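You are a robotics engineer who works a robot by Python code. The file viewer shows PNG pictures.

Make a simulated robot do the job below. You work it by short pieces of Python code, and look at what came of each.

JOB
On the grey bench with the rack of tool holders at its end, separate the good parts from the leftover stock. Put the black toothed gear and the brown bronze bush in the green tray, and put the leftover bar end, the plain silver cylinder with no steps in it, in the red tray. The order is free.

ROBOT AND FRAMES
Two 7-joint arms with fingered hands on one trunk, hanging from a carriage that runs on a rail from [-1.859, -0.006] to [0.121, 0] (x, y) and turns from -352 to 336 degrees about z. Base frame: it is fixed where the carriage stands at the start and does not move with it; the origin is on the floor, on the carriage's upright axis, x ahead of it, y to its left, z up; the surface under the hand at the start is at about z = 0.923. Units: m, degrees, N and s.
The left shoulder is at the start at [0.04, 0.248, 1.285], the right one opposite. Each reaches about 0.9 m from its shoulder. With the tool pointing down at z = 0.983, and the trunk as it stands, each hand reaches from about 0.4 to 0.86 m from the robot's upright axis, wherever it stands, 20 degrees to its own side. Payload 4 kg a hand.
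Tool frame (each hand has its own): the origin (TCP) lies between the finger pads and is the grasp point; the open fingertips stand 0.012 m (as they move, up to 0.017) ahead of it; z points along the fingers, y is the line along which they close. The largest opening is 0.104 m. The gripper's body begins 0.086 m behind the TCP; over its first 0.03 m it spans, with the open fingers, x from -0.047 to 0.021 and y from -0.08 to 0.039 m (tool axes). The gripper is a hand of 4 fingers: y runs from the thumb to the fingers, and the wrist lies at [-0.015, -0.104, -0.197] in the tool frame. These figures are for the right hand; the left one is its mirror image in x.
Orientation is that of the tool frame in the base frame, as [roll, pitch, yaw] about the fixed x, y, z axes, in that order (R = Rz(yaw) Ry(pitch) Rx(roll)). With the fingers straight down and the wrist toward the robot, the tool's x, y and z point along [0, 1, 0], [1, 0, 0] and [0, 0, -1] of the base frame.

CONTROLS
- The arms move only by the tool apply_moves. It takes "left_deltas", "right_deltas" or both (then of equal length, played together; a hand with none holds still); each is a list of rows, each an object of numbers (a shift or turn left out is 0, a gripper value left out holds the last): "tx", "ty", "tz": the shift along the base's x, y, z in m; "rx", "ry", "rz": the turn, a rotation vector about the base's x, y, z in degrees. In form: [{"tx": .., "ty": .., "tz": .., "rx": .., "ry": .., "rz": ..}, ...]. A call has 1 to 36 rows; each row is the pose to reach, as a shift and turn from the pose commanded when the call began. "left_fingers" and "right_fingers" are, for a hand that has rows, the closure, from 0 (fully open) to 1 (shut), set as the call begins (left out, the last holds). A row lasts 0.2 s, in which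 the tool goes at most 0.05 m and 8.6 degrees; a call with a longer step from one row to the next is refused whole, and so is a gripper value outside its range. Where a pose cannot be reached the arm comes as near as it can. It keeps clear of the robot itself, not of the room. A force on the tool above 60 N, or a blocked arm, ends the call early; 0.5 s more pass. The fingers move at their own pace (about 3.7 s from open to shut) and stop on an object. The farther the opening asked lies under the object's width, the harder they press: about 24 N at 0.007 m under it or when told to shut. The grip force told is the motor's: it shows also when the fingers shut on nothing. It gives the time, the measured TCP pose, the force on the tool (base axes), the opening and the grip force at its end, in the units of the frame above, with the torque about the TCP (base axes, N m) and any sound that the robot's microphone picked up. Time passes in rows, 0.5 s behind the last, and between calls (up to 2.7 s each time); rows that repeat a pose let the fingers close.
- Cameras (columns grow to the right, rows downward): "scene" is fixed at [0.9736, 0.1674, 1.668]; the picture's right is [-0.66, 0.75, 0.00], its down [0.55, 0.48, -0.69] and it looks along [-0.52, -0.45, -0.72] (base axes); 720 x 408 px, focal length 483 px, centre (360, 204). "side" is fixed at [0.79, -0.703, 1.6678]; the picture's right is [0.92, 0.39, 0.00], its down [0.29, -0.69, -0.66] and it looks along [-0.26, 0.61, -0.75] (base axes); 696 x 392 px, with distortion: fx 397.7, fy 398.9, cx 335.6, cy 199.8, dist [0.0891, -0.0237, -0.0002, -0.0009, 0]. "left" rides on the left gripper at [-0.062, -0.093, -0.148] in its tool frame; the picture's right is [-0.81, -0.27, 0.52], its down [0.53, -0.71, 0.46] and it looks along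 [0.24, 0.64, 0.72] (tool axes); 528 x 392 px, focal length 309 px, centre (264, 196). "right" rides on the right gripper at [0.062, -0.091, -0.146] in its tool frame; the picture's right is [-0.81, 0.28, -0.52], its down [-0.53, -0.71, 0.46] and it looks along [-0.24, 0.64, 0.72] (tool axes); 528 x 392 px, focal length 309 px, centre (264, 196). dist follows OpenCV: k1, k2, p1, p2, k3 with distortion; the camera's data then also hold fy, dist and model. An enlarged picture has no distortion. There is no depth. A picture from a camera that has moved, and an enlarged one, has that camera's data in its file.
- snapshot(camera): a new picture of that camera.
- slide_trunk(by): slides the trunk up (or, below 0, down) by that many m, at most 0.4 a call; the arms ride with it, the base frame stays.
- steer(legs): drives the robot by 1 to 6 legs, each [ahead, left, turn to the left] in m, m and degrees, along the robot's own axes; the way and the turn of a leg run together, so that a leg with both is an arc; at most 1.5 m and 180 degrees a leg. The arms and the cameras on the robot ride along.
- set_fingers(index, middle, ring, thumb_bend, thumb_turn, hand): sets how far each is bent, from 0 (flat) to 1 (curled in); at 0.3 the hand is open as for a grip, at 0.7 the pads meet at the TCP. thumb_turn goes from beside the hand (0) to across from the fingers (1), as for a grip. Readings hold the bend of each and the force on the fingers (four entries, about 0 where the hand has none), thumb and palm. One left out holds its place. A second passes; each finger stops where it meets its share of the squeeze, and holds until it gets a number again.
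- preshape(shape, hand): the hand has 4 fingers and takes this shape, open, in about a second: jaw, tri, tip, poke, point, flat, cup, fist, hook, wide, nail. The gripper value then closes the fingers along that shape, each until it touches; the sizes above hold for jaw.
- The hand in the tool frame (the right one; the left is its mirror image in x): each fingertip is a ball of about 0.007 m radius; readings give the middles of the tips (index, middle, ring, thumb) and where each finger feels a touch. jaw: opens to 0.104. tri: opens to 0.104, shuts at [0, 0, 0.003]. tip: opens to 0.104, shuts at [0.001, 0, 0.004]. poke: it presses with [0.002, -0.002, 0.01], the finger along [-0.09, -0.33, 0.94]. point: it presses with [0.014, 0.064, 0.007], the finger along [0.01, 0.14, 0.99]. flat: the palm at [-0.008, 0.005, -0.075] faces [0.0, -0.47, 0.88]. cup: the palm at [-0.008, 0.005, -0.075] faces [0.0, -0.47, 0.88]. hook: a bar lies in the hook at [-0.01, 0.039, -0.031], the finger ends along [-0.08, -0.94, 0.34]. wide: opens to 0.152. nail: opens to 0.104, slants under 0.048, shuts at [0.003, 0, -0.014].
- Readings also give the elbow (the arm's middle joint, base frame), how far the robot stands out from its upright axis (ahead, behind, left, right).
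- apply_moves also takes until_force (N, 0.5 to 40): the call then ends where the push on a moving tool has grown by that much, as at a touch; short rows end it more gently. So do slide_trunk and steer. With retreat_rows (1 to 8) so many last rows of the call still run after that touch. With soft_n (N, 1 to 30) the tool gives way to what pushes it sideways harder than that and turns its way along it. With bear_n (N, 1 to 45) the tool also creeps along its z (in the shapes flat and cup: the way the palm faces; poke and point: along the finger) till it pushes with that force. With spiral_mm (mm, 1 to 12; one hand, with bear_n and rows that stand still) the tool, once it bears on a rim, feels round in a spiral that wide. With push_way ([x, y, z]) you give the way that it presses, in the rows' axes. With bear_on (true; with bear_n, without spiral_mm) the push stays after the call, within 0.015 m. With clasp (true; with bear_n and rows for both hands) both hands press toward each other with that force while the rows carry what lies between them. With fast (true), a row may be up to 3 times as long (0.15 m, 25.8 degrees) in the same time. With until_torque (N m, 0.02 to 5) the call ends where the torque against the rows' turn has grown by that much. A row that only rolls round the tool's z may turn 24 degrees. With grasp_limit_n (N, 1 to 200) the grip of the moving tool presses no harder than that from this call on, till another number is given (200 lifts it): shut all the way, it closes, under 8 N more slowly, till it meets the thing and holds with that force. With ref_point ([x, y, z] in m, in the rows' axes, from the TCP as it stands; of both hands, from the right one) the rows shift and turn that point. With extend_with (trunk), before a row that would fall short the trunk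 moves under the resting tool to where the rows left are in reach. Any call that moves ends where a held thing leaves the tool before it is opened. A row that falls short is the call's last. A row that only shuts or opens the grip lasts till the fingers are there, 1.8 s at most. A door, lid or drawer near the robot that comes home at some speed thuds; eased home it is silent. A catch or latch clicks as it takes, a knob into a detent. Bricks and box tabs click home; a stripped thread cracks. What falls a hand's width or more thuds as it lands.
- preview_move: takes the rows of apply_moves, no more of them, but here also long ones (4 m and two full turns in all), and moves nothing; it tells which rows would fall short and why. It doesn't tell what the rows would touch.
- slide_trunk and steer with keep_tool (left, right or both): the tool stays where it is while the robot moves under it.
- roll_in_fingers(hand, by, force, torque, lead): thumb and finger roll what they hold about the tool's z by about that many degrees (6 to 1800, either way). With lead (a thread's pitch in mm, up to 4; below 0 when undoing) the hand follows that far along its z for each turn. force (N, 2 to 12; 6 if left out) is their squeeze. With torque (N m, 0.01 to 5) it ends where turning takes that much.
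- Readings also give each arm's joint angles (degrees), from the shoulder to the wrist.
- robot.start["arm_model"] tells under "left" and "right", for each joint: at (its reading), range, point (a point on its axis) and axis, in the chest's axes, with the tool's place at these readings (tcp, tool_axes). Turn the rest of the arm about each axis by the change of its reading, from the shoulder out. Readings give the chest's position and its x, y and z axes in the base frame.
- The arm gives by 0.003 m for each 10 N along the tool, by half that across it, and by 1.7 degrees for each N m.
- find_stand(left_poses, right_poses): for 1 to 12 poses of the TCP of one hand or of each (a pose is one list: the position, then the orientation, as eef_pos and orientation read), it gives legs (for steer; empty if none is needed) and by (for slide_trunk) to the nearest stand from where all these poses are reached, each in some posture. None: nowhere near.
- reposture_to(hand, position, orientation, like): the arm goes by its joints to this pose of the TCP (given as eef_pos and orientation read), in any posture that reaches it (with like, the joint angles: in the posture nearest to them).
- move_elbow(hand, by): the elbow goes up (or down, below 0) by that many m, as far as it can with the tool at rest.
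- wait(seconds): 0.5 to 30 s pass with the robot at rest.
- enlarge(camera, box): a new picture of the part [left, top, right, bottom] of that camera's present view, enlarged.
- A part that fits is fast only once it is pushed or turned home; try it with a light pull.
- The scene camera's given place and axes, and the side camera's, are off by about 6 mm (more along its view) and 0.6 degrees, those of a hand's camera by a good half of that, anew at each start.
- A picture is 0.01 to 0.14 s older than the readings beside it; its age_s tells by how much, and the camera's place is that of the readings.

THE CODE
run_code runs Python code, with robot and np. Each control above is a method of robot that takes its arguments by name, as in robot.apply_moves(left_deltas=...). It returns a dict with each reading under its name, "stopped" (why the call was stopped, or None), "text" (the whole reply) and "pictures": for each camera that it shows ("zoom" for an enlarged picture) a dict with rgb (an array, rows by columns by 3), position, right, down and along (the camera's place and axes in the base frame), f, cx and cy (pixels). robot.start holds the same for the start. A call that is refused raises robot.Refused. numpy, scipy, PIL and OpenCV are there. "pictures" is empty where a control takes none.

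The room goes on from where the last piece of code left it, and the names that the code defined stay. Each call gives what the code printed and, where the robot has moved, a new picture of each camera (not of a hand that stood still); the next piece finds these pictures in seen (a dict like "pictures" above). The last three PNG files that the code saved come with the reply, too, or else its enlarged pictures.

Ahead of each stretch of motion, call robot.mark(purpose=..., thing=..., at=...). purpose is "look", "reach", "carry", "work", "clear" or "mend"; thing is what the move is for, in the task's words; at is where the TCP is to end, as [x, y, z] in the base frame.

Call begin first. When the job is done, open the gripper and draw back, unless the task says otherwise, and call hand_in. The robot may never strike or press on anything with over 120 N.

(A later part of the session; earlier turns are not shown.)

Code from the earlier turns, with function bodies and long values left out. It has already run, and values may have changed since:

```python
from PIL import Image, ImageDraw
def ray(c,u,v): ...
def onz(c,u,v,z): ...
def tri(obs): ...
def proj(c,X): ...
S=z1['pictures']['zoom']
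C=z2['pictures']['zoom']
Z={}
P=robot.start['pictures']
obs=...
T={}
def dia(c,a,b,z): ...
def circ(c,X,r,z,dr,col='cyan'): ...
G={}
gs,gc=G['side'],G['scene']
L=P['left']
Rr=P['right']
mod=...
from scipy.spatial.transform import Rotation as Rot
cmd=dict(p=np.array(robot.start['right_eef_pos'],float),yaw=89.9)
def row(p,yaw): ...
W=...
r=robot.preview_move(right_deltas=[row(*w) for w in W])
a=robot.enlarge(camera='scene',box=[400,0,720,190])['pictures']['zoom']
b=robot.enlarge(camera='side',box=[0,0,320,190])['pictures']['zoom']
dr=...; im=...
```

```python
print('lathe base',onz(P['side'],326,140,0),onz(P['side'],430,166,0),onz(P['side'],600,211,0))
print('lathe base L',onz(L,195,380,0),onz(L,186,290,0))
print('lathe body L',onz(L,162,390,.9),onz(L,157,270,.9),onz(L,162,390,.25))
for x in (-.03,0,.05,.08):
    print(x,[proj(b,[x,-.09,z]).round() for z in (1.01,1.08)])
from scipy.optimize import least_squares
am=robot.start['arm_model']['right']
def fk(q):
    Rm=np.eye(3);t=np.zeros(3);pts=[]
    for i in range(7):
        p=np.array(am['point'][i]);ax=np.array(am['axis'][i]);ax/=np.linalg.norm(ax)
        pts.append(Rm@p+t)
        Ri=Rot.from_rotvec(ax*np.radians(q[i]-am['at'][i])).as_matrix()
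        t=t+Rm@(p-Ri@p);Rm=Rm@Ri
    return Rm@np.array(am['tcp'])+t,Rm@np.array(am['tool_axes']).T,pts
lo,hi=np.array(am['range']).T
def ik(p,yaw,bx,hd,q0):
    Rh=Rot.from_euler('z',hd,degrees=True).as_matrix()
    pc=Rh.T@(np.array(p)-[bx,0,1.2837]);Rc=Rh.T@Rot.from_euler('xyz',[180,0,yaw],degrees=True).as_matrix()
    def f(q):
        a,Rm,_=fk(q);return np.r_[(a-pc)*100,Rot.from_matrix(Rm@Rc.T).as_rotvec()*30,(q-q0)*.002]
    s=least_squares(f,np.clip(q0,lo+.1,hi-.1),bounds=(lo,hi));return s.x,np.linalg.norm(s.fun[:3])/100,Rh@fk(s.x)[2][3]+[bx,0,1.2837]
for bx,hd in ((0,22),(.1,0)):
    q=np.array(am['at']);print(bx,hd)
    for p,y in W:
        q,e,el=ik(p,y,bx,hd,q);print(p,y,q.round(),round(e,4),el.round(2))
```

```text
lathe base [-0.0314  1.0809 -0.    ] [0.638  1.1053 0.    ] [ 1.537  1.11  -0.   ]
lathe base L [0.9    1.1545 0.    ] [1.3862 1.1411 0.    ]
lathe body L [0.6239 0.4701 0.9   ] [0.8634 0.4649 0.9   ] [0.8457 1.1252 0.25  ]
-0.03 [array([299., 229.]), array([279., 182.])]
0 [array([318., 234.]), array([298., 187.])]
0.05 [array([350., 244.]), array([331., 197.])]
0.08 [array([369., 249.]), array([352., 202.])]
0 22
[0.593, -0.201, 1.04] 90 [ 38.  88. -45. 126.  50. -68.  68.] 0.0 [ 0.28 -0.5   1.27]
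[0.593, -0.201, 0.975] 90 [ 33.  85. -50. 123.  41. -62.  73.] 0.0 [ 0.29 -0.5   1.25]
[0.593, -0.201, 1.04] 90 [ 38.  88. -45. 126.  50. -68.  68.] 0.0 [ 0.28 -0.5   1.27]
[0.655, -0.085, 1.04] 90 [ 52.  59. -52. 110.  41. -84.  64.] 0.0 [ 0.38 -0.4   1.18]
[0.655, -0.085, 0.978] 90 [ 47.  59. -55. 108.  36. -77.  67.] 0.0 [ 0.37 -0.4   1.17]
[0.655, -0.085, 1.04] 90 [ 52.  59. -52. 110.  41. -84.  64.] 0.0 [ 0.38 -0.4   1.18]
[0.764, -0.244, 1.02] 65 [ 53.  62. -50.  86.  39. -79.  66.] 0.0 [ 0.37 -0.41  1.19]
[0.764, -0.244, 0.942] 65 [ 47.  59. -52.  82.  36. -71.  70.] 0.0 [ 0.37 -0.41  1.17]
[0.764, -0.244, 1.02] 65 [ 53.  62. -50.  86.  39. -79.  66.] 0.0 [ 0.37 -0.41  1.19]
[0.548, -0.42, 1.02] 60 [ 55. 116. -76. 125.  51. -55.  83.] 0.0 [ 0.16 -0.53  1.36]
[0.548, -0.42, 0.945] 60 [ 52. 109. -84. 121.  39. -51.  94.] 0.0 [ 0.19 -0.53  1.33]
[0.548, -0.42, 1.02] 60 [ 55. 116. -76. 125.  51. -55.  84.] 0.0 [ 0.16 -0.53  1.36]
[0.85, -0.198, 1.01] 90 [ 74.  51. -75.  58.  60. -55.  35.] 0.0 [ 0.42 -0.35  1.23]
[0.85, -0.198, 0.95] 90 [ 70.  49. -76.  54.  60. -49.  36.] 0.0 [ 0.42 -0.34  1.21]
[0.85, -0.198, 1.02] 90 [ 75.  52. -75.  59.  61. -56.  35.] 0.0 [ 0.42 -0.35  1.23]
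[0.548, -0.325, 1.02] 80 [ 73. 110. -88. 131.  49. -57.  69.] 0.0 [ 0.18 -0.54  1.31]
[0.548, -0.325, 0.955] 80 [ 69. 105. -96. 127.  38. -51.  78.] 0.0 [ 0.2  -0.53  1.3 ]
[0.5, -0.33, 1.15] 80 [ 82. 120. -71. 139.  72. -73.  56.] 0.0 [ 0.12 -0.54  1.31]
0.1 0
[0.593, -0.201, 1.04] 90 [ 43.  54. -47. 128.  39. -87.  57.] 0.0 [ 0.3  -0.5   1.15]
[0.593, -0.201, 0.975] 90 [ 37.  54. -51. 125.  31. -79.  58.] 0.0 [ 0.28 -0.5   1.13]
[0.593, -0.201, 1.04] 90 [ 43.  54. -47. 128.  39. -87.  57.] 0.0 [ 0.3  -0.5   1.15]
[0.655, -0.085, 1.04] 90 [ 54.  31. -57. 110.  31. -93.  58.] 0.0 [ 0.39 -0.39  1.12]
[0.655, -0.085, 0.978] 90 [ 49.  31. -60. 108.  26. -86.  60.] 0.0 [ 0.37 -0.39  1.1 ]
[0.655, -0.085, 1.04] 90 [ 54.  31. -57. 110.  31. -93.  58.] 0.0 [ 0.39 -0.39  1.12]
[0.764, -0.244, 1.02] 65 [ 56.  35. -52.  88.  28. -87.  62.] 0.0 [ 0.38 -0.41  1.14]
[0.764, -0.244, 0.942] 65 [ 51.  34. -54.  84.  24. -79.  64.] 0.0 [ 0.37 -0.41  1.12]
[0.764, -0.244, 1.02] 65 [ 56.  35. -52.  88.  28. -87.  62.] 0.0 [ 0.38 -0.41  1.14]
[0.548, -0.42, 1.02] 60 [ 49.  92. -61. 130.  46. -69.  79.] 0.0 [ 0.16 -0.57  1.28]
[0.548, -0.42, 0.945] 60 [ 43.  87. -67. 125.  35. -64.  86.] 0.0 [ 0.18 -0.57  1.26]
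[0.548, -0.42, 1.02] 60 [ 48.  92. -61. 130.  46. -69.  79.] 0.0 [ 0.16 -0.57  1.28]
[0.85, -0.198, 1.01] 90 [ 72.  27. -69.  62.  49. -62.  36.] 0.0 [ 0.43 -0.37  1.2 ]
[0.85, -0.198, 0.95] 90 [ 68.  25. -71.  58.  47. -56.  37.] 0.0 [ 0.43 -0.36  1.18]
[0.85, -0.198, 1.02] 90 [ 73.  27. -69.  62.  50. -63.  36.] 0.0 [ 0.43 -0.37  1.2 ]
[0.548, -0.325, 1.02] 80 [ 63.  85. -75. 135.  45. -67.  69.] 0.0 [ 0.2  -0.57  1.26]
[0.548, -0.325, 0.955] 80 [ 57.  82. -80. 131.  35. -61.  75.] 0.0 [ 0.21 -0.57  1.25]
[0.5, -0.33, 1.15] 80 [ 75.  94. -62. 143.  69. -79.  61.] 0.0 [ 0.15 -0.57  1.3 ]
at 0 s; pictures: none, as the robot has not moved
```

```python
def show(r):
    for k in ('stopped','time_s','right_eef_pos','right_orientation','right_ft_force','right_ft_torque','right_grip_width','right_gripper_force','right_finger forces','right_fingertips','right_joint angles','right_elbow','chest position','robot x, y, heading'):
        print(k,r.get(k))
    print([l for l in r['text'].split('\n') if not l.startswith(('left_','right_','chest','time','trunk','robot x','stands'))or 'touch' in l])
def path(pts,yaw=None,v=.17,yawspan=(0,.85),rad=.04,minrows=3):
    # rounded polyline from the commanded pose, eased at both ends
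    Q=[cmd['p']]+[np.array(p,float) for p in pts];D=[Q[0]]
    for i in range(1,len(Q)-1):
        u,w=Q[i-1]-Q[i],Q[i+1]-Q[i];lu,lw=np.linalg.norm(u),np.linalg.norm(w)
        A=Q[i]+u/lu*min(rad,lu*.5);B=Q[i]+w/lw*min(rad,lw*.5)
        D+=[(1-t)**2*A+2*t*(1-t)*Q[i]+t*t*B for t in np.linspace(0,1,15)]
    D=np.array(D+[Q[-1]]);s=np.r_[0,np.cumsum(np.linalg.norm(np.diff(D,axis=0),axis=1))]
    yaw=cmd['yaw'] if yaw is None else yaw
    n=int(max(minrows,np.ceil(s[-1]*1.5/(v*.2)),np.ceil(abs(yaw-cmd['yaw'])*1.5/7/(yawspan[1]-yawspan[0]))))
    t=np.arange(1,n+1)/n;e=3*t*t-2*t**3;rows=[]
    for f in e:
        p=[np.interp(f*s[-1],s,D[:,k]) for k in range(3)]
        g=np.clip((f-yawspan[0])/(yawspan[1]-yawspan[0]),0,1)
        rows.append(row(p,cmd['yaw']+g*(yaw-cmd['yaw'])))
    return rows,Q[-1],yaw
def go(pts,yaw=None,v=.2,yawspan=(0,.85),rad=.04,minrows=3,**kw):
    rows,p,y=path(pts,yaw,v,yawspan,rad,minrows)
    r=robot.apply_moves(right_deltas=rows,**kw)
    if r['stopped']: cmd['p']=np.array(r['right_eef_pos']);cmd['yaw']=r['right_orientation'][2]
    else: cmd['p']=p;cmd['yaw']=y
    return r
robot.mark(purpose='reach',thing='leftover bar end',at=[.593,-.201,.976])
r=robot.steer(legs=[[0,0,22]]);show(r)
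if not r['stopped']:
    r=robot.preshape(shape='tri',hand='right');show(r)
    cmd['p']=np.array(r['right_eef_pos']);cmd['yaw']=r['right_orientation'][2]
    rows,_,_=path([[.593,-.201,1.10],[.593,-.201,1.025]],95,v=.22)
    print(robot.preview_move(right_deltas=rows)['text'])
    print(robot.preview_move(right_deltas=[row(*w) for w in W])['text'])
```

```text
stopped None
time_s 1.7
right_eef_pos [0.5318, -0.1219, 1.2643]
right_orientation [-179.9, 0.0, 112.1]
right_ft_force [-0.2, 0.8, 0.0]
right_ft_torque [-0.03, 0.02, 0.01]
right_grip_width 0.1034
right_gripper_force 0.1
right_finger forces [0.0, 0.0, 0.0, 0.0, 0.1, 0.0]
right_fingertips [[0.0068, 0.0582, 0.003], [-0.0107, 0.0591, 0.0041], [-0.0281, 0.0586, -0.0003], [-0.0001, -0.0592, 0.0023]]
right_joint angles [61.0, 68.9, -24.5, 126.4, 74.9, -102.1, 43.6]
right_elbow [0.3618, -0.4448, 1.2447]
chest position [-0.0006, -0.0006, 1.2837]
robot x, y, heading [-0.002, 0.0039, 22.0]
[]
stopped None
time_s 2.6
right_eef_pos [0.5318, -0.1217, 1.2642]
right_orientation [-179.9, 0.0, 112.1]
right_ft_force [0.6, 0.4, 0.0]
right_ft_torque [0.03, 0.02, -0.01]
right_grip_width 0.1022
right_gripper_force 0.1
right_finger forces [0.0, 0.0, 0.0, 0.0, 0.0, 0.0]
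right_fingertips [[0.0094, 0.0586, 0.0025], [-0.0091, 0.0592, 0.004], [-0.0249, -0.007, -0.0519], [-0.0002, -0.0603, 0.0019]]
right_joint angles [60.9, 68.9, -24.4, 126.5, 74.9, -102.1, 43.6]
right_elbow [0.3618, -0.4448, 1.2447]
chest position [-0.0006, -0.0006, 1.2837]
robot x, y, heading [-0.002, 0.0038, 22.0]
[]
every row is in reach
right fingertips at the last pose, as now bent (base frame): [[0.651, -0.189, 1.022], [0.653, -0.206, 1.021], [0.589, -0.228, 1.077], [0.534, -0.208, 1.023]]
every row is in reach
right fingertips at the last pose, as now bent (base frame): [[0.56, -0.333, 1.147], [0.557, -0.351, 1.146], [0.49, -0.355, 1.202], [0.442, -0.321, 1.148]]
at 3 s; pictures: scene, right, left, side
```

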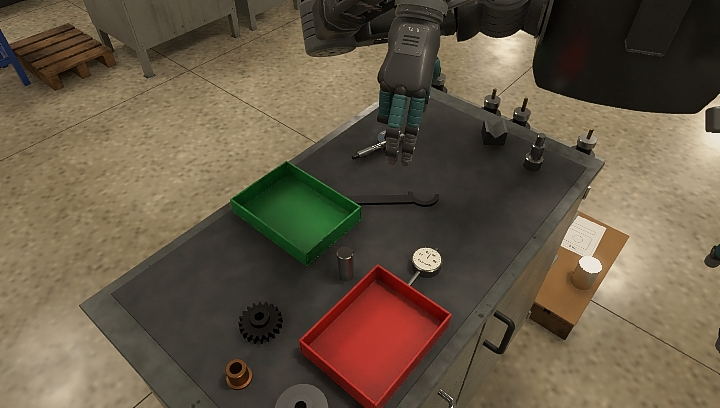

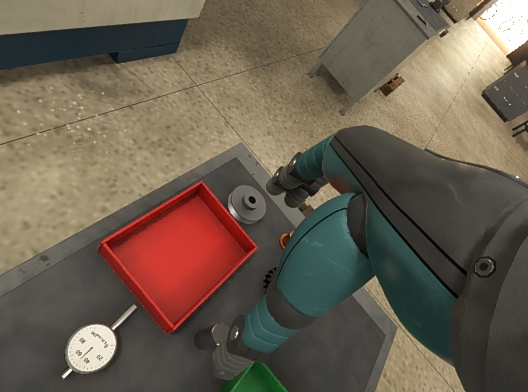

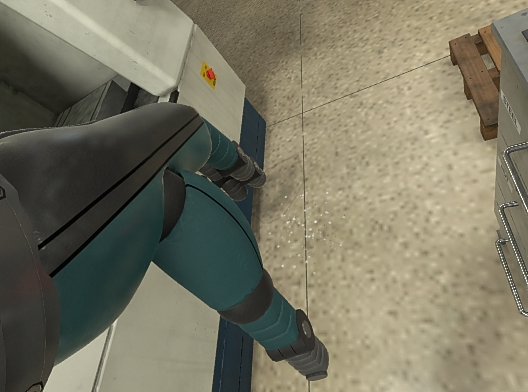

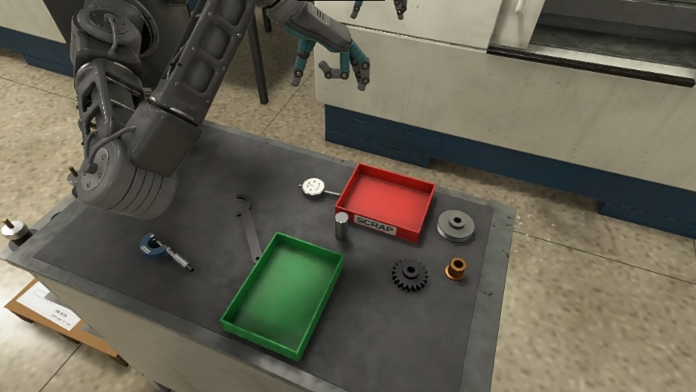

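```python
R1=seen['right']
r=go([[.593,-.201,1.10],[.593,-.201,1.022]],95,v=.22,right_fingers=.35);show(r)
c=r['pictures']['right'];u,v=proj(c,T['bar']);print(u,v)
zz=robot.enlarge(camera='right',box=[int(u-80),int(v-60),int(u+80),int(v+60)])['pictures']['zoom']
im=Image.fromarray(zz['rgb']);dr=ImageDraw.Draw(im)
for rr,dz in mod['bar']: circ(zz,T['bar'],rr,T['bar'][2]+dz,dr)
im.save('a.png')
```

```text
stopped None
time_s 5.0
right_eef_pos [0.596, -0.2045, 1.0207]
right_orientation [179.9, 0.0, 95.0]
right_ft_force [-0.5, 0.8, -0.1]
right_ft_torque [-0.01, -0.02, 0.01]
right_grip_width 0.0682
right_gripper_force 0.1
right_finger forces [0.0, 0.0, 0.0, 0.0, 0.0, 0.0]
right_fingertips [[0.0087, 0.041, 0.0043], [-0.0083, 0.0403, 0.0039], [-0.0258, -0.0072, -0.055], [0.0003, -0.0423, 0.0025]]
right_joint angles [26.0, 89.9, -37.2, 125.0, 50.1, -60.8, 64.1]
right_elbow [0.2799, -0.5054, 1.2792]
chest position [-0.0006, -0.0006, 1.2837]
robot x, y, heading [-0.002, 0.0038, 22.0]
["right joints allow a turn about the tool's z of: [120.0, -210.0]"]
Traceback (most recent call last):
  File "code9", line 4, in <module>
    c=r['pictures']['right'];u,v=proj(c,T['bar']);print(u,v)
      ~~~~~~~~~~~~~^^^^^^^^^
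KeyError: 'right'
at 5 s; pictures: scene, right, side
```

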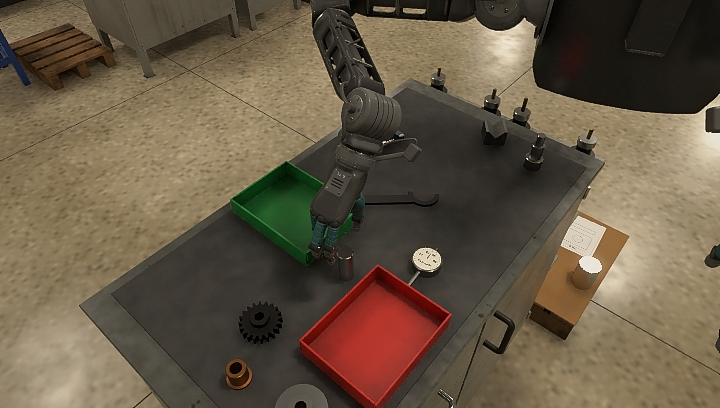

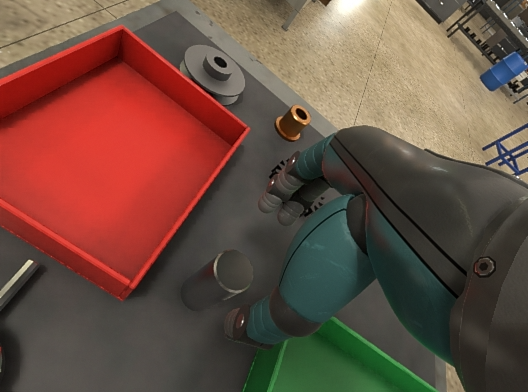

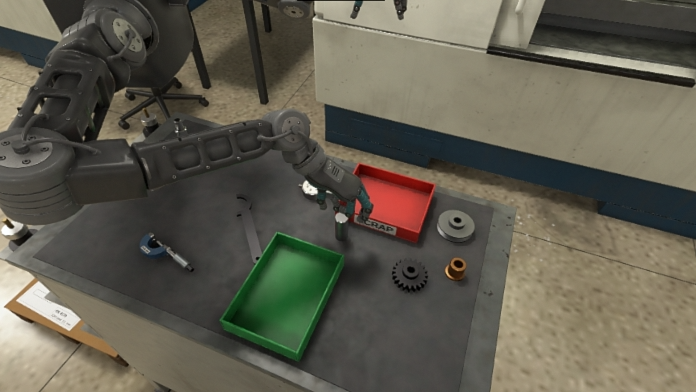

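```python
c=seen['right'];R2=c;u,v=proj(c,T['bar']);print(u,v,c['position'])
e=robot.enlarge(camera='right',box=[int(u-90),int(v-85),int(u+110),int(v+75)]);zz=e['pictures']['zoom'];print(e['text'])
def tips(r):
    Rm=Rot.from_euler('xyz',r['right_orientation'],degrees=True).as_matrix()
    return np.array(r['right_eef_pos'])+np.array(r['right_fingertips'])@Rm.T
def overlay(zz,r,n,X,fn):
    im=Image.fromarray((255*(zz['rgb']/255.)**0.7).astype('uint8'));dr=ImageDraw.Draw(im)
    for rr,dz in mod[n]: circ(zz,X,rr,X[2]+dz,dr)
    for t in tips(r):
        u,v=proj(zz,t);s=zz['f']*.007/((t-zz['position'])@zz['along']);dr.ellipse([u-s,v-s,u+s,v+s],outline='yellow')
    im.save(fn)
overlay(zz,r,'bar',T['bar'],'a.png')
zs=robot.enlarge(camera='side',box=[285,180,405,248])['pictures']['zoom'];overlay(zs,r,'bar',T['bar'],'b.png')
zc=robot.enlarge(camera='scene',box=[275,212,405,287])['pictures']['zoom'];overlay(zc,r,'bar',T['bar'],'c.png')
Rm=Rot.from_euler('xyz',r['right_orientation'],degrees=True).as_matrix()
print(Rm.T@(c['position']-r['right_eef_pos']))
```

```text
233.58820292090368 272.06585684689827 [ 0.4989 -0.1497  1.1699]
2.45 times; it has an f, cx and cy of its own
[ 0.0631 -0.0917 -0.1494]
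at 5 s; pictures: a.png, b.png, c.png
```

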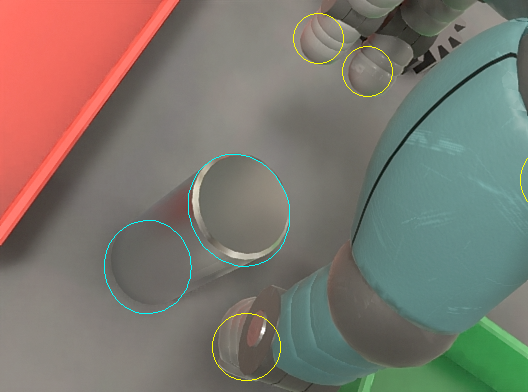

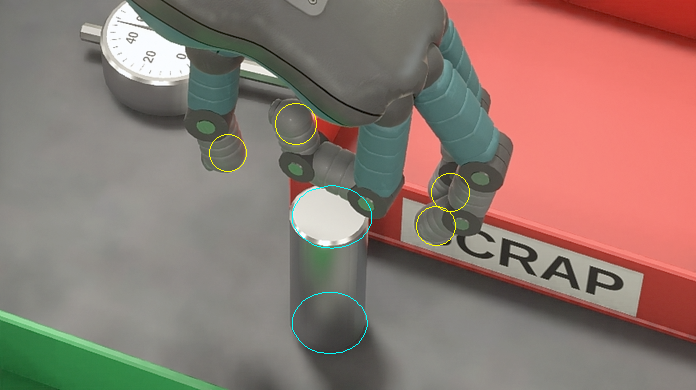

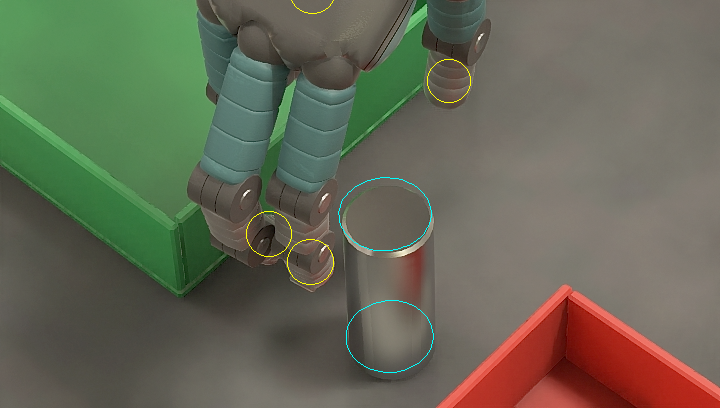

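```python
cmd['p']=np.array(r['right_eef_pos'])
r=go([[.5937,-.2012,.976]],95,v=.1,minrows=4);show(r)
if not r['stopped'] and np.linalg.norm(np.array(r['right_eef_pos'])-cmd['p'])<.004:
    r=robot.apply_moves(right_deltas=[{}],right_fingers=1.0);show(r)
```

```text
stopped None
time_s 6.3
right_eef_pos [0.5918, -0.198, 0.9763]
right_orientation [179.9, 0.0, 95.0]
right_ft_force [0.4, 0.8, -0.3]
right_ft_torque [0.0, 0.02, 0.01]
right_grip_width 0.0682
right_gripper_force 0.1
right_finger forces [0.0, 0.1, 0.0, 0.1, 0.0, 0.1]
right_fingertips [[0.0087, 0.041, 0.0043], [-0.0083, 0.0403, 0.0039], [-0.0258, -0.0072, -0.055], [0.0003, -0.0423, 0.0025]]
right_joint angles [22.6, 86.4, -40.1, 123.5, 42.5, -58.7, 67.5]
right_elbow [0.2871, -0.5002, 1.2555]
chest position [-0.0005, -0.0006, 1.2837]
robot x, y, heading [-0.002, 0.0038, 22.0]
["right joints allow a turn about the tool's z of: [120.0, -220.0]"]
stopped None
time_s 8.8
right_eef_pos [0.5921, -0.1979, 0.9764]
right_orientation [179.8, 0.0, 95.0]
right_ft_force [-0.4, 0.6, 0.9]
right_ft_torque [-0.01, -0.02, -0.02]
right_grip_width 0.0196
right_gripper_force 18.9
right_finger forces [8.5, 9.0, 0.0, 0.1, 16.2, 0.1]
right_fingertips [[0.0095, 0.0142, 0.0043], [-0.0095, 0.0165, 0.0036], [-0.0248, -0.0063, -0.0601], [0.0006, -0.0219, 0.0028]]
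right_joint angles [22.7, 86.3, -40.1, 123.5, 42.4, -58.7, 67.5]
right_elbow [0.2871, -0.5002, 1.2555]
chest position [-0.0004, -0.0005, 1.2837]
robot x, y, heading [-0.002, 0.0038, 22.0]
['right_touch: [[0.0064, 0.0117, 0.0046], [-0.0063, 0.0136, 0.004], -, [0.0004, -0.0162, 0.0025]]', "right joints allow a turn about the tool's z of: [120.0, -220.0]"]
at 9 s; pictures: scene, right, side
```

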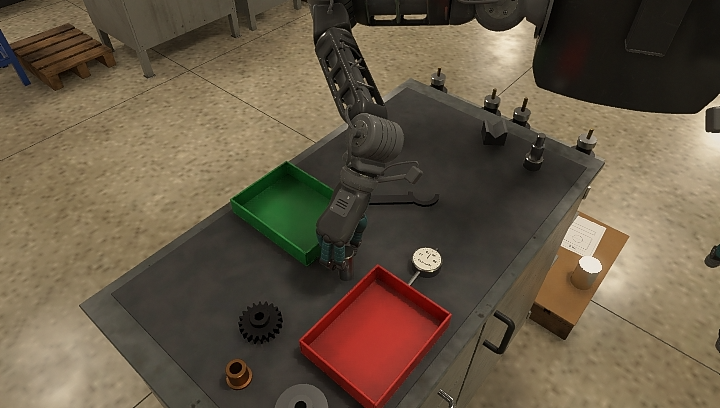

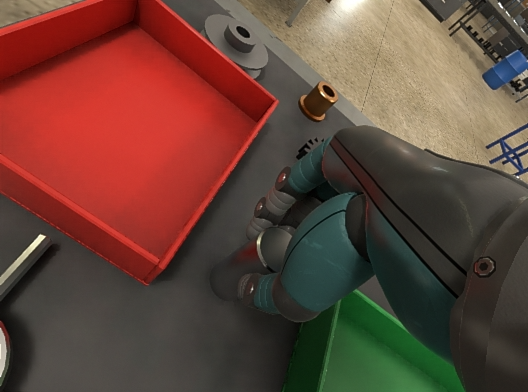

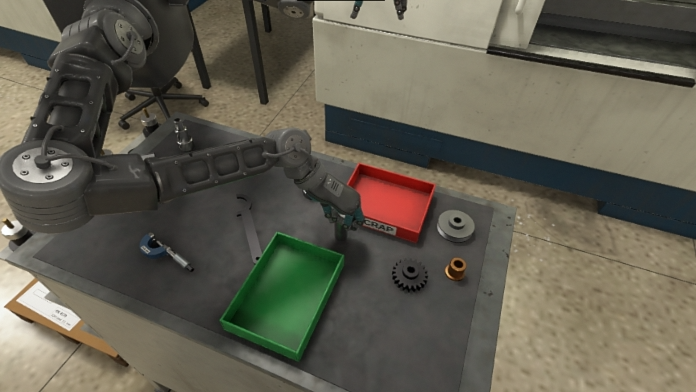

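```python
cmd['p']=np.array([.5915,-.1979,.9767])
robot.mark(purpose='carry',thing='leftover bar end',at=[.655,-.08,.979])
r=go([[.5915,-.198,1.048],[.655,-.08,1.048],[.655,-.08,.989]],92,v=.18,rad=.035);show(r)
if not r['stopped'] and r['right_grip_width']>.012:
    r=go([[.655,-.08,.974]],v=.025,until_force=3.0);show(r)
```

```text
stopped stopped in row 7 (right hand): the held thing left the tool; the commanded pose is now the measured one
time_s 10.5
right_eef_pos [0.6367, -0.1155, 1.0478]
right_orientation [180.0, 0.0, 92.8]
right_ft_force [1.0, -0.3, 0.1]
right_ft_torque [0.06, -0.04, 0.0]
right_grip_width 0.0
right_gripper_force 16.8
right_finger forces [0.0, 0.0, 0.1, 0.1, 0.0, 0.0]
right_fingertips [[0.0096, 0.0051, 0.0051], [-0.0092, 0.0041, 0.0035], [-0.0254, -0.0071, -0.0562], [0.0002, -0.0066, 0.0027]]
right_joint angles [40.5, 63.3, -38.9, 115.7, 41.9, -83.5, 58.7]
right_elbow [0.3513, -0.4267, 1.1784]
chest position [-0.0015, -0.0002, 1.285]
robot x, y, heading [-0.002, 0.0038, 22.0]
["right joints allow a turn about the tool's z of: [120.0, -210.0]", 'stopped in row 7 (right hand): the held thing left the tool; the commanded pose is now the measured one']
at 11 s; pictures: scene, right, side
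```

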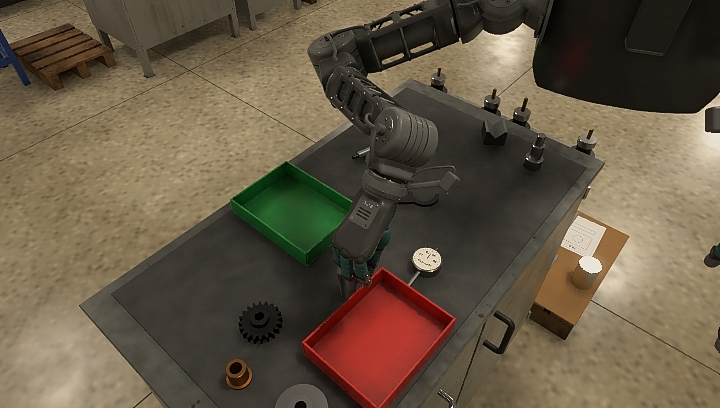

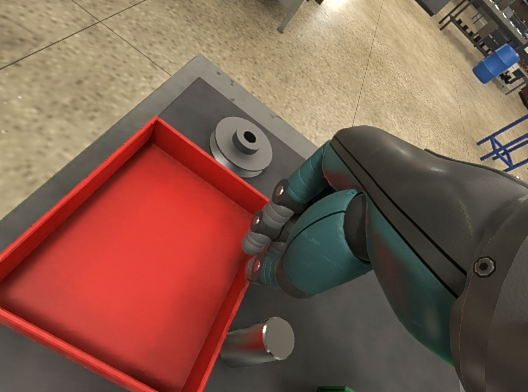

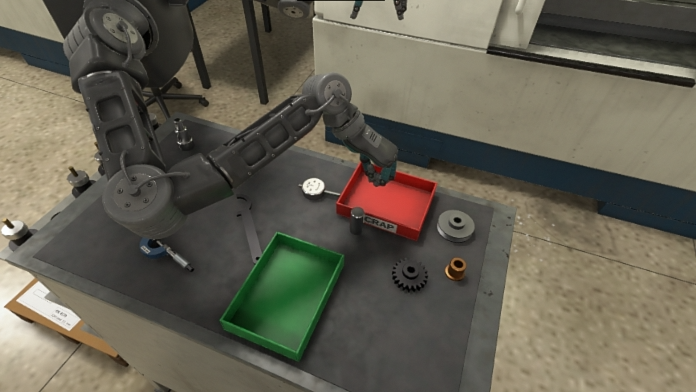

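```python
zs=robot.enlarge(camera='side',box=[295,160,445,250])['pictures']['zoom']
zc=robot.enlarge(camera='scene',box=[290,240,420,315])['pictures']['zoom']
zz=robot.enlarge(camera='right',box=[170,272,330,392])['pictures']['zoom']
for n,z in (('a',zs),('b',zc),('c',zz)): Image.fromarray((255*(z['rgb']/255.)**0.7).astype('uint8')).save(n+'.png')
sv=dict(cmd);cmd['p']=np.array([.5915,-.1979,.9767]);cmd['yaw']=95
for q in path([[.5915,-.198,1.048],[.655,-.08,1.048],[.655,-.08,.989]],92,v=.18,rad=.035)[0]: print({k:round(v,4) for k,v in q.items()})
cmd.update(sv)
```

```text
{'tx': 0.0, 'ty': -0.0, 'tz': 0.0067, 'rz': -0.0988}
{'tx': 0.0, 'ty': -0.0, 'tz': 0.0249, 'rz': -0.3671}
{'tx': 0.001, 'ty': 0.0018, 'tz': 0.0514, 'rz': -0.7624}
{'tx': 0.0124, 'ty': 0.0229, 'tz': 0.0706, 'rz': -1.2424}
{'tx': 0.0291, 'ty': 0.054, 'tz': 0.0713, 'rz': -1.7647}
{'tx': 0.0459, 'ty': 0.0851, 'tz': 0.0713, 'rz': -2.2871}
{'tx': 0.0602, 'ty': 0.1118, 'tz': 0.0622, 'rz': -2.7671}
{'tx': 0.0635, 'ty': 0.1179, 'tz': 0.0372, 'rz': -3.0}
{'tx': 0.0635, 'ty': 0.1179, 'tz': 0.019, 'rz': -3.0}
{'tx': 0.0635, 'ty': 0.1179, 'tz': 0.0123, 'rz': -3.0}
at 11 s; pictures: a.png, b.png, c.png
```

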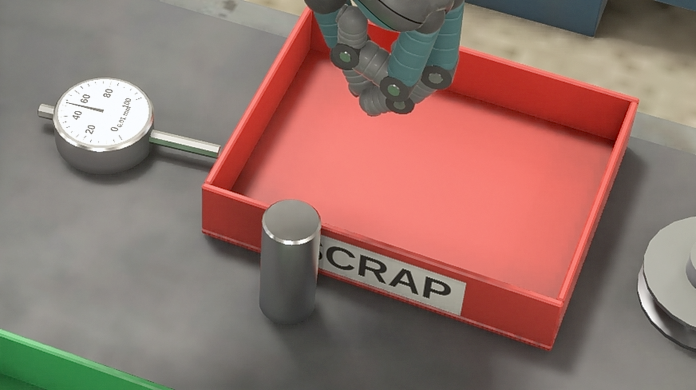

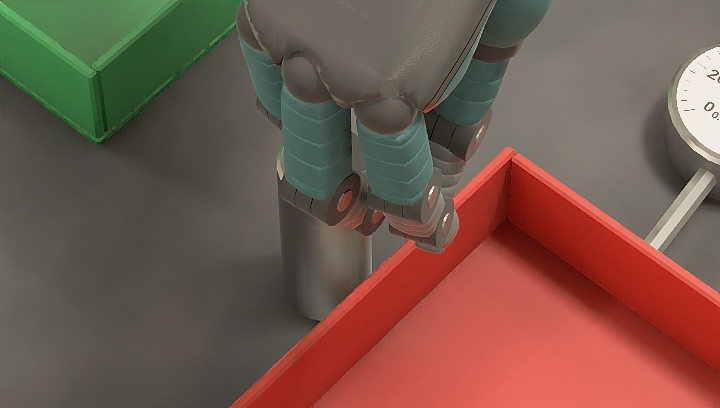

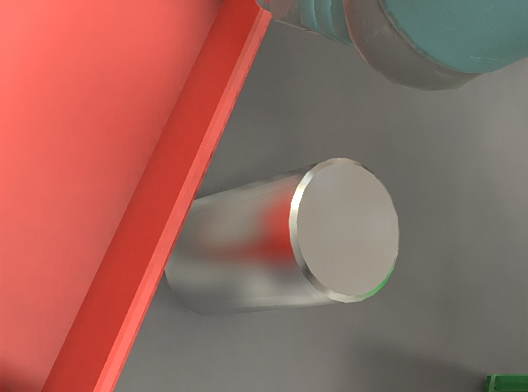

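```python
print(r['text'])
print(tri([(zs,291,220),(zz,346,228)]),onz(zs,291,220,.9917),onz(zz,346,228,.9917))
for p in [(204,185),(563,303),(636,100)]: print(onz(zs,*p,.960))
print(onz(zc,510,149,.96))
e=robot.enlarge(camera='right',box=[170,272,330,392]);zz2=e['pictures']['zoom']
Image.fromarray((255*(zz2['rgb']/255.)**0.7).astype('uint8')).save('a.png')
X=onz(zz,346,228,.9917);overlay(zz2,r,'bar',X,'b.png')
overlay(robot.enlarge(camera='side',box=[295,160,445,250])['pictures']['zoom'],r,'bar',X,'c.png')
```

```text
time_s: 10.5
left_eef_pos: [0.4922, 0.2802, 1.206]
left_orientation: [-180.0, 0.0, 112.1]
left_ft_force: [0.2, 0.6, 1.4]
left_ft_torque: [0.02, -0.01, -0.03]
left_grip_width: 0.1038
left_gripper_force: 0.1
left_shape: jaw
left_bend: [0.3, 0.3, 0.3, 0.3, 0.97]
left_finger forces: [0.0, 0.1, 0.0, 0.0, 0.0, 0.0]
left_fingertips: [[-0.0058, 0.058, 0.0026], [0.011, 0.0589, 0.0032], [0.0284, 0.06, 0.0002], [-0.0003, -0.0589, 0.0025]]
left_joint angles: [61.5, 13.7, -36.9, 104.9, 27.7, -115.1, 43.6]
left_elbow: [0.1923, 0.4105, 1.1556]
right_eef_pos: [0.6367, -0.1155, 1.0478]
right_orientation: [180.0, 0.0, 92.8]
right_ft_force: [1.0, -0.3, 0.1]
right_ft_torque: [0.06, -0.04, 0.0]
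right_grip_width: 0.0
right_gripper_force: 16.8
right_shape: tri
right_bend: [0.7, 0.71, 0.95, 0.7, 1.0]
right_finger forces: [0.0, 0.0, 0.1, 0.1, 0.0, 0.0]
right_fingertips: [[0.0096, 0.0051, 0.0051], [-0.0092, 0.0041, 0.0035], [-0.0254, -0.0071, -0.0562], [0.0002, -0.0066, 0.0027]]
right_joint angles: [40.5, 63.3, -38.9, 115.7, 41.9, -83.5, 58.7]
right_elbow: [0.3513, -0.4267, 1.1784]
right joints allow a turn about the tool's z of: [120.0, -210.0]
trunk travel left (down, up): [-0.407, 0.356]
robot x, y, heading: [-0.002, 0.0038, 22.0]
stands out: [0.637, 0.094, 0.378, 0.611]
chest position: [-0.0015, -0.0002, 1.285]
chest axes: [[0.9264, 0.3765, -0.0004], [-0.3765, 0.9264, -0.0003], [0.0002, 0.0004, 1.0]]
stopped in row 7 (right hand): the held thing left the tool; the commanded pose is now the measured one
(array([ 0.6167, -0.1699,  0.992 ]), [0.0018, 0.0018]) [ 0.6151 -0.1706  0.9917] [ 0.6185 -0.1695  0.9917]
[ 0.5548 -0.1411  0.96  ]
[ 0.7543 -0.1429  0.96  ]
[0.7548 0.0123 0.96  ]
[ 0.5574 -0.1422  0.96  ]
at 11 s; pictures: a.png, b.png, c.png
```

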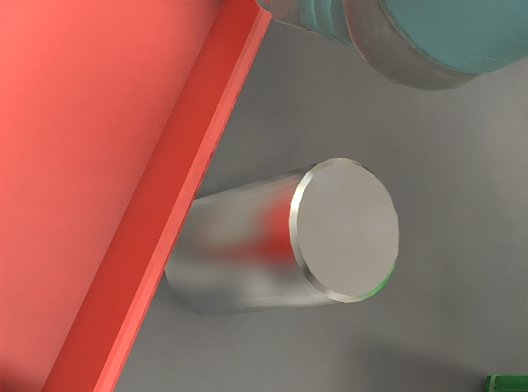

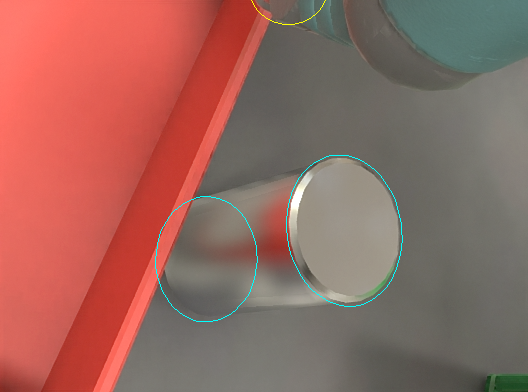

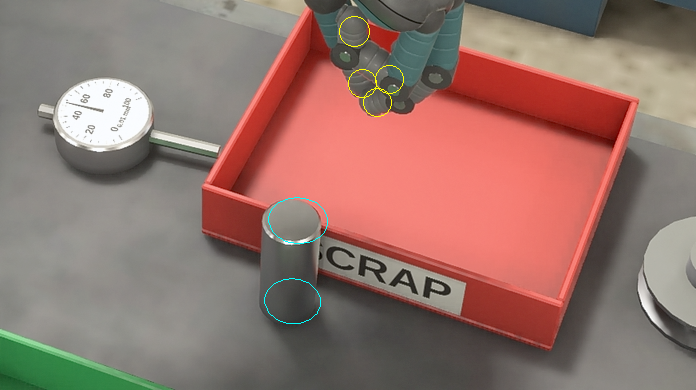

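```python
robot.mark(purpose='mend',thing='leftover bar end',at=[.6175,-.1708,.964])
r=go([[.6175,-.1708,1.04],[.6175,-.1708,.964]],90,v=.068,rad=.025,yawspan=(0,.5),right_fingers=.42);show(r)
if not r['stopped'] and np.linalg.norm(np.array(r['right_eef_pos'])-cmd['p'])<.0025:
    r=robot.apply_moves(right_deltas=[{},{}],right_fingers=1.0);show(r)
zz=robot.enlarge(camera='right',box=[190,190,350,320])['pictures']['zoom'];overlay(zz,r,'bar',[.6175,-.1708,.9917],'a.png')
```

```text
stopped None
time_s 14.7
right_eef_pos [0.6179, -0.1697, 0.9649]
right_orientation [179.8, 0.0, 89.7]
right_ft_force [-0.2, 0.4, -0.8]
right_ft_torque [0.0, 0.05, 0.02]
right_grip_width 0.0592
right_gripper_force 0.0
right_finger forces [0.0, 0.0, 0.0, 0.0, 0.0, 0.0]
right_fingertips [[0.008, 0.0377, 0.0046], [-0.0094, 0.0385, 0.0038], [-0.0254, -0.0071, -0.0562], [-0.0003, -0.0392, 0.0034]]
right_joint angles [25.7, 73.6, -39.4, 117.9, 37.0, -69.0, 67.5]
right_elbow [0.313, -0.4728, 1.1951]
chest position [-0.0013, 0.0002, 1.285]
robot x, y, heading [-0.002, 0.0038, 22.0]
["right joints allow a turn about the tool's z of: [110.0, -220.0]"]
stopped None
time_s 17.2
right_eef_pos [0.6178, -0.1699, 0.9648]
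right_orientation [179.8, 0.1, 89.7]
right_ft_force [-0.7, -0.3, 0.3]
right_ft_torque [-0.01, -0.01, -0.01]
right_grip_width 0.0205
right_gripper_force 23.6
right_finger forces [10.7, 13.2, 0.1, 0.0, 22.9, 0.0]
right_fingertips [[0.0088, 0.0164, 0.0048], [-0.0085, 0.0168, 0.0044], [-0.0254, -0.0074, -0.0619], [0.0001, -0.0192, 0.0032]]
right_joint angles [25.7, 73.6, -39.4, 117.9, 36.9, -69.0, 67.6]
right_elbow [0.313, -0.4728, 1.1951]
chest position [-0.0013, 0.0002, 1.2849]
robot x, y, heading [-0.002, 0.0038, 22.0]
['right_touch: [[0.0065, 0.0125, 0.0042], [-0.0055, 0.0126, 0.0041], -, [-0.0002, -0.015, 0.003]]', "right joints allow a turn about the tool's z of: [110.0, -220.0]"]
at 17 s; pictures: scene, right, side, a.png
```

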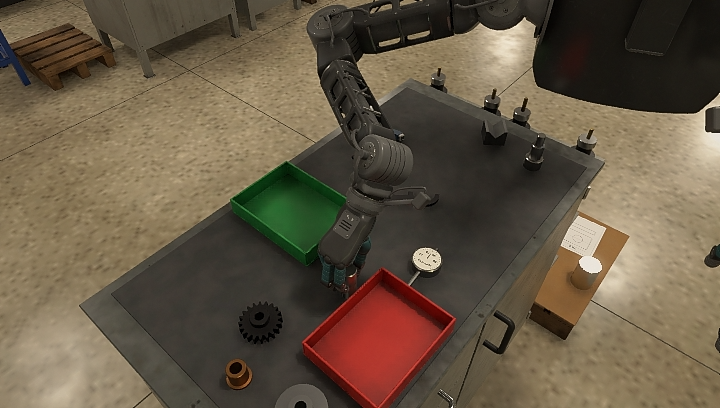

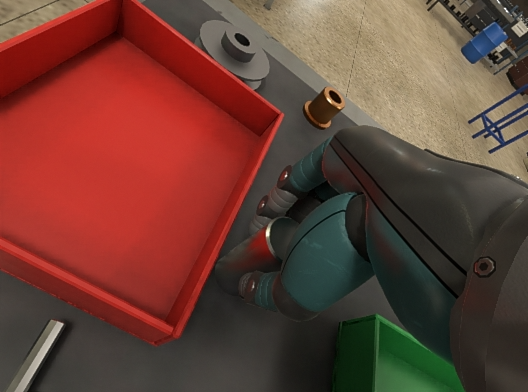

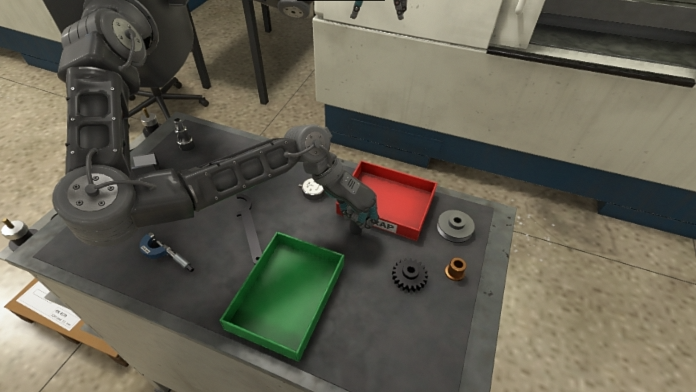

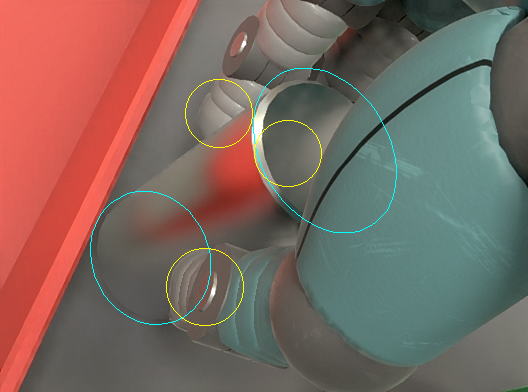

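```python
robot.mark(purpose='carry',thing='leftover bar end',at=[.655,-.072,.967])
za=zz
r=go([[.6175,-.1708,.984]],v=.04,minrows=4);show(r)
zz=robot.enlarge(camera='right',box=[190,190,350,320])['pictures']['zoom'];overlay(zz,r,'bar',np.array([.6175,-.1708,.9917])+np.array(r['right_eef_pos'])-[0.6178, -0.1699, 0.9648],'a.png')
```

```text
stopped None
time_s 18.3
right_eef_pos [0.618, -0.1688, 0.9862]
right_orientation [179.8, 0.1, 89.7]
right_ft_force [0.6, -0.5, -4.2]
right_ft_torque [0.02, 0.03, -0.02]
right_grip_width 0.0199
right_gripper_force 23.5
right_finger forces [10.9, 12.1, 0.0, 0.0, 22.1, 0.0]
right_fingertips [[0.0088, 0.0164, 0.0048], [-0.0085, 0.0168, 0.0044], [-0.0251, -0.0057, -0.0665], [0.0003, -0.0186, 0.0025]]
right_joint angles [27.2, 74.2, -38.1, 118.9, 39.2, -71.0, 66.4]
right_elbow [0.3088, -0.4719, 1.2003]
chest position [-0.0015, 0.0002, 1.2849]
robot x, y, heading [-0.002, 0.0038, 22.0]
['right_touch: [[0.0071, 0.0125, 0.0039], [-0.0056, 0.0129, 0.0045], -, [-0.0003, -0.0146, 0.0035]]', "right joints allow a turn about the tool's z of: [110.0, -220.0]"]
at 18 s; pictures: scene, right, side, a.png
```

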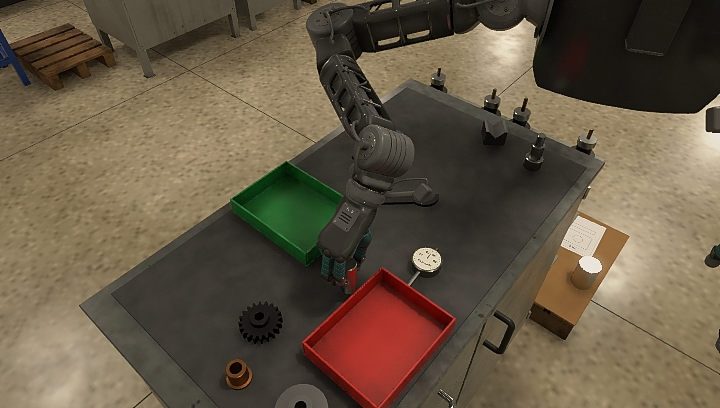

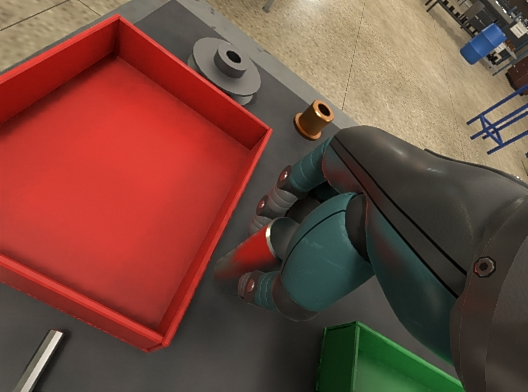

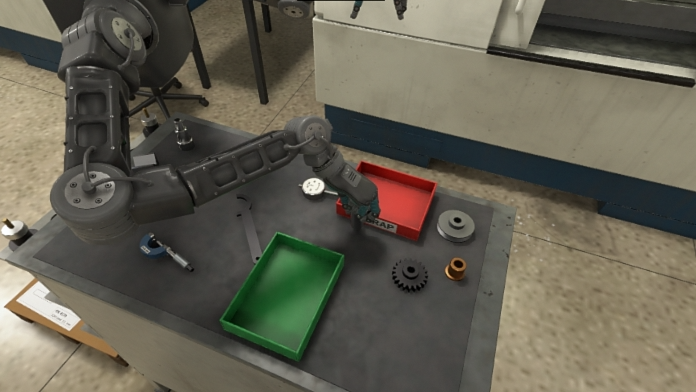

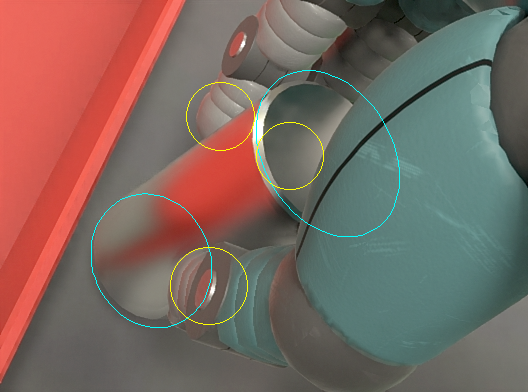

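```python
r=go([[.6175,-.1708,1.03],[.655,-.072,1.03],[.655,-.072,.976]],v=.11,rad=.025);show(r)
if not r['stopped'] and r['right_grip_width']>.012:
    r=go([[.655,-.072,.963]],v=.025,until_force=3.0);show(r)
zz=robot.enlarge(camera='right',box=[190,190,350,320])['pictures']['zoom'];overlay(zz,r,'bar',np.array([.6175,-.1708,.9917])+np.array(r['right_eef_pos'])-[0.6178, -0.1699, 0.9648],'a.png')
```

```text
stopped None
time_s 21.4
right_eef_pos [0.654, -0.0705, 0.977]
right_orientation [179.8, 0.0, 89.7]
right_ft_force [0.4, 0.0, -2.9]
right_ft_torque [-0.03, 0.02, -0.01]
right_grip_width 0.0199
right_gripper_force 24.3
right_finger forces [10.9, 12.0, 0.1, 0.1, 21.9, 0.0]
right_fingertips [[0.0088, 0.0164, 0.0048], [-0.0085, 0.0168, 0.0044], [-0.0245, -0.0043, -0.0661], [0.0003, -0.0186, 0.0025]]
right_joint angles [39.3, 52.4, -44.8, 107.0, 30.2, -81.5, 62.8]
right_elbow [0.3627, -0.3832, 1.1337]
chest position [-0.0015, 0.0002, 1.2851]
robot x, y, heading [-0.002, 0.0038, 22.0]
['right_touch: [[0.0067, 0.0131, 0.0037], [-0.0061, 0.013, 0.0036], -, [0.0003, -0.0148, 0.0033]]', "right joints allow a turn about the tool's z of: [120.0, -210.0]"]
stopped stopped in row 4 (right hand): the force on the tool changed by as much as was asked; the commanded pose now lies on the row's line, as far along as the tool got
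time_s 22.8
right_eef_pos [0.6556, -0.0706, 0.9695]
right_orientation [179.8, 0.1, 89.7]
right_ft_force [-0.1, 0.3, -1.3]
right_ft_torque [-0.02, -0.02, 0.02]
right_grip_width 0.0199
right_gripper_force 23.5
right_finger forces [11.0, 12.5, 0.0, 0.0, 22.5, 0.0]
right_fingertips [[0.0088, 0.0164, 0.0048], [-0.0085, 0.0168, 0.0044], [-0.0245, -0.0043, -0.0661], [0.0003, -0.0186, 0.0025]]
right_joint angles [38.7, 52.1, -45.0, 106.3, 29.5, -80.6, 62.9]
right_elbow [0.3646, -0.3829, 1.1312]
chest position [-0.0014, 0.0002, 1.2851]
robot x, y, heading [-0.002, 0.0038, 22.0]
['right_touch: [[0.0071, 0.013, 0.0031], [-0.0052, 0.0132, 0.0045], -, [0.0003, -0.0155, 0.0027]]', "right joints allow a turn about the tool's z of: [120.0, -210.0]", "stopped in row 4 (right hand): the force on the tool changed by as much as was asked; the commanded pose now lies on the row's line, as far along as the tool got"]
at 23 s; pictures: scene, right, side, a.png
```

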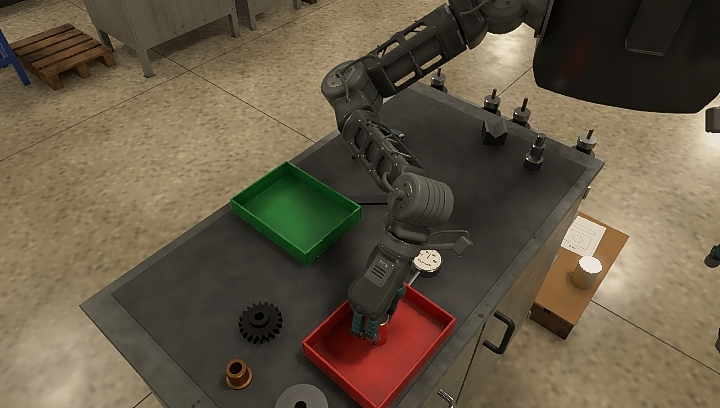

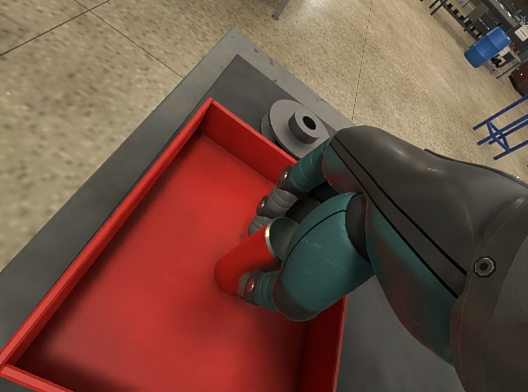

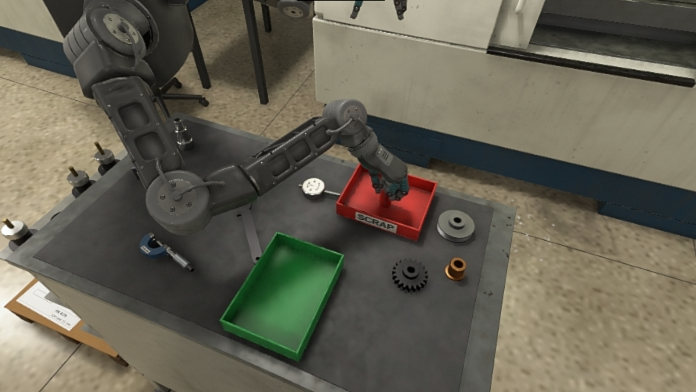

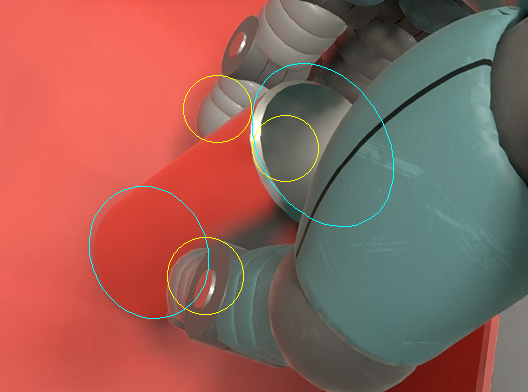

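```python
print('bush from earlier hand view',onz(R2,299,113,.958))
robot.mark(purpose='clear',thing='leftover bar end',at=[.655,-.071,1.04])
r=robot.apply_moves(right_deltas=[{}],right_fingers=.5);print(r['right_grip_width'],r['time_s'])
robot.mark(purpose='reach',thing='brown bronze bush',at=[.850,-.198,.947])
r=go([[.6556,-.0706,1.055],[.850,-.198,1.04],[.850,-.198,.988]],85,v=.19,rad=.03,yawspan=(.25,.85),right_fingers=.42);show(r)
c=robot.snapshot(camera='right')['pictures']['right'];u,v=proj(c,T['bush'])
zz=robot.enlarge(camera='right',box=[int(u-90),int(v-85),int(u+110),int(v+75)])['pictures']['zoom'];overlay(zz,r,'bush',T['bush'],'a.png')
zs=robot.enlarge(camera='side',box=[396, 223, 517, 291])['pictures']['zoom'];overlay(zs,r,'bush',T['bush'],'b.png')
```

```text
bush from earlier hand view [ 0.8448 -0.195   0.958 ]
0.0522 24.1
stopped None
time_s 27.2
right_eef_pos [0.8472, -0.1992, 0.9869]
right_orientation [179.8, -0.2, 85.4]
right_ft_force [-0.4, 0.0, -0.5]
right_ft_torque [0.0, 0.04, 0.03]
right_grip_width 0.0589
right_gripper_force 0.1
right_finger forces [0.1, 0.1, 0.0, 0.1, 0.0, 0.0]
right_fingertips [[0.0089, 0.0363, 0.0038], [-0.0073, 0.0371, 0.0037], [-0.0252, -0.0077, -0.0556], [-0.0001, -0.0379, 0.0028]]
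right_joint angles [55.3, 43.7, -40.1, 58.6, 37.6, -63.7, 32.5]
right_elbow [0.4105, -0.3282, 1.1618]
chest position [-0.0013, 0.0002, 1.285]
robot x, y, heading [-0.002, 0.0038, 22.0]
["right joints allow a turn about the tool's z of: [60.0, -50.0]"]
at 27 s; pictures: scene, right, side, a.png, b.png
```

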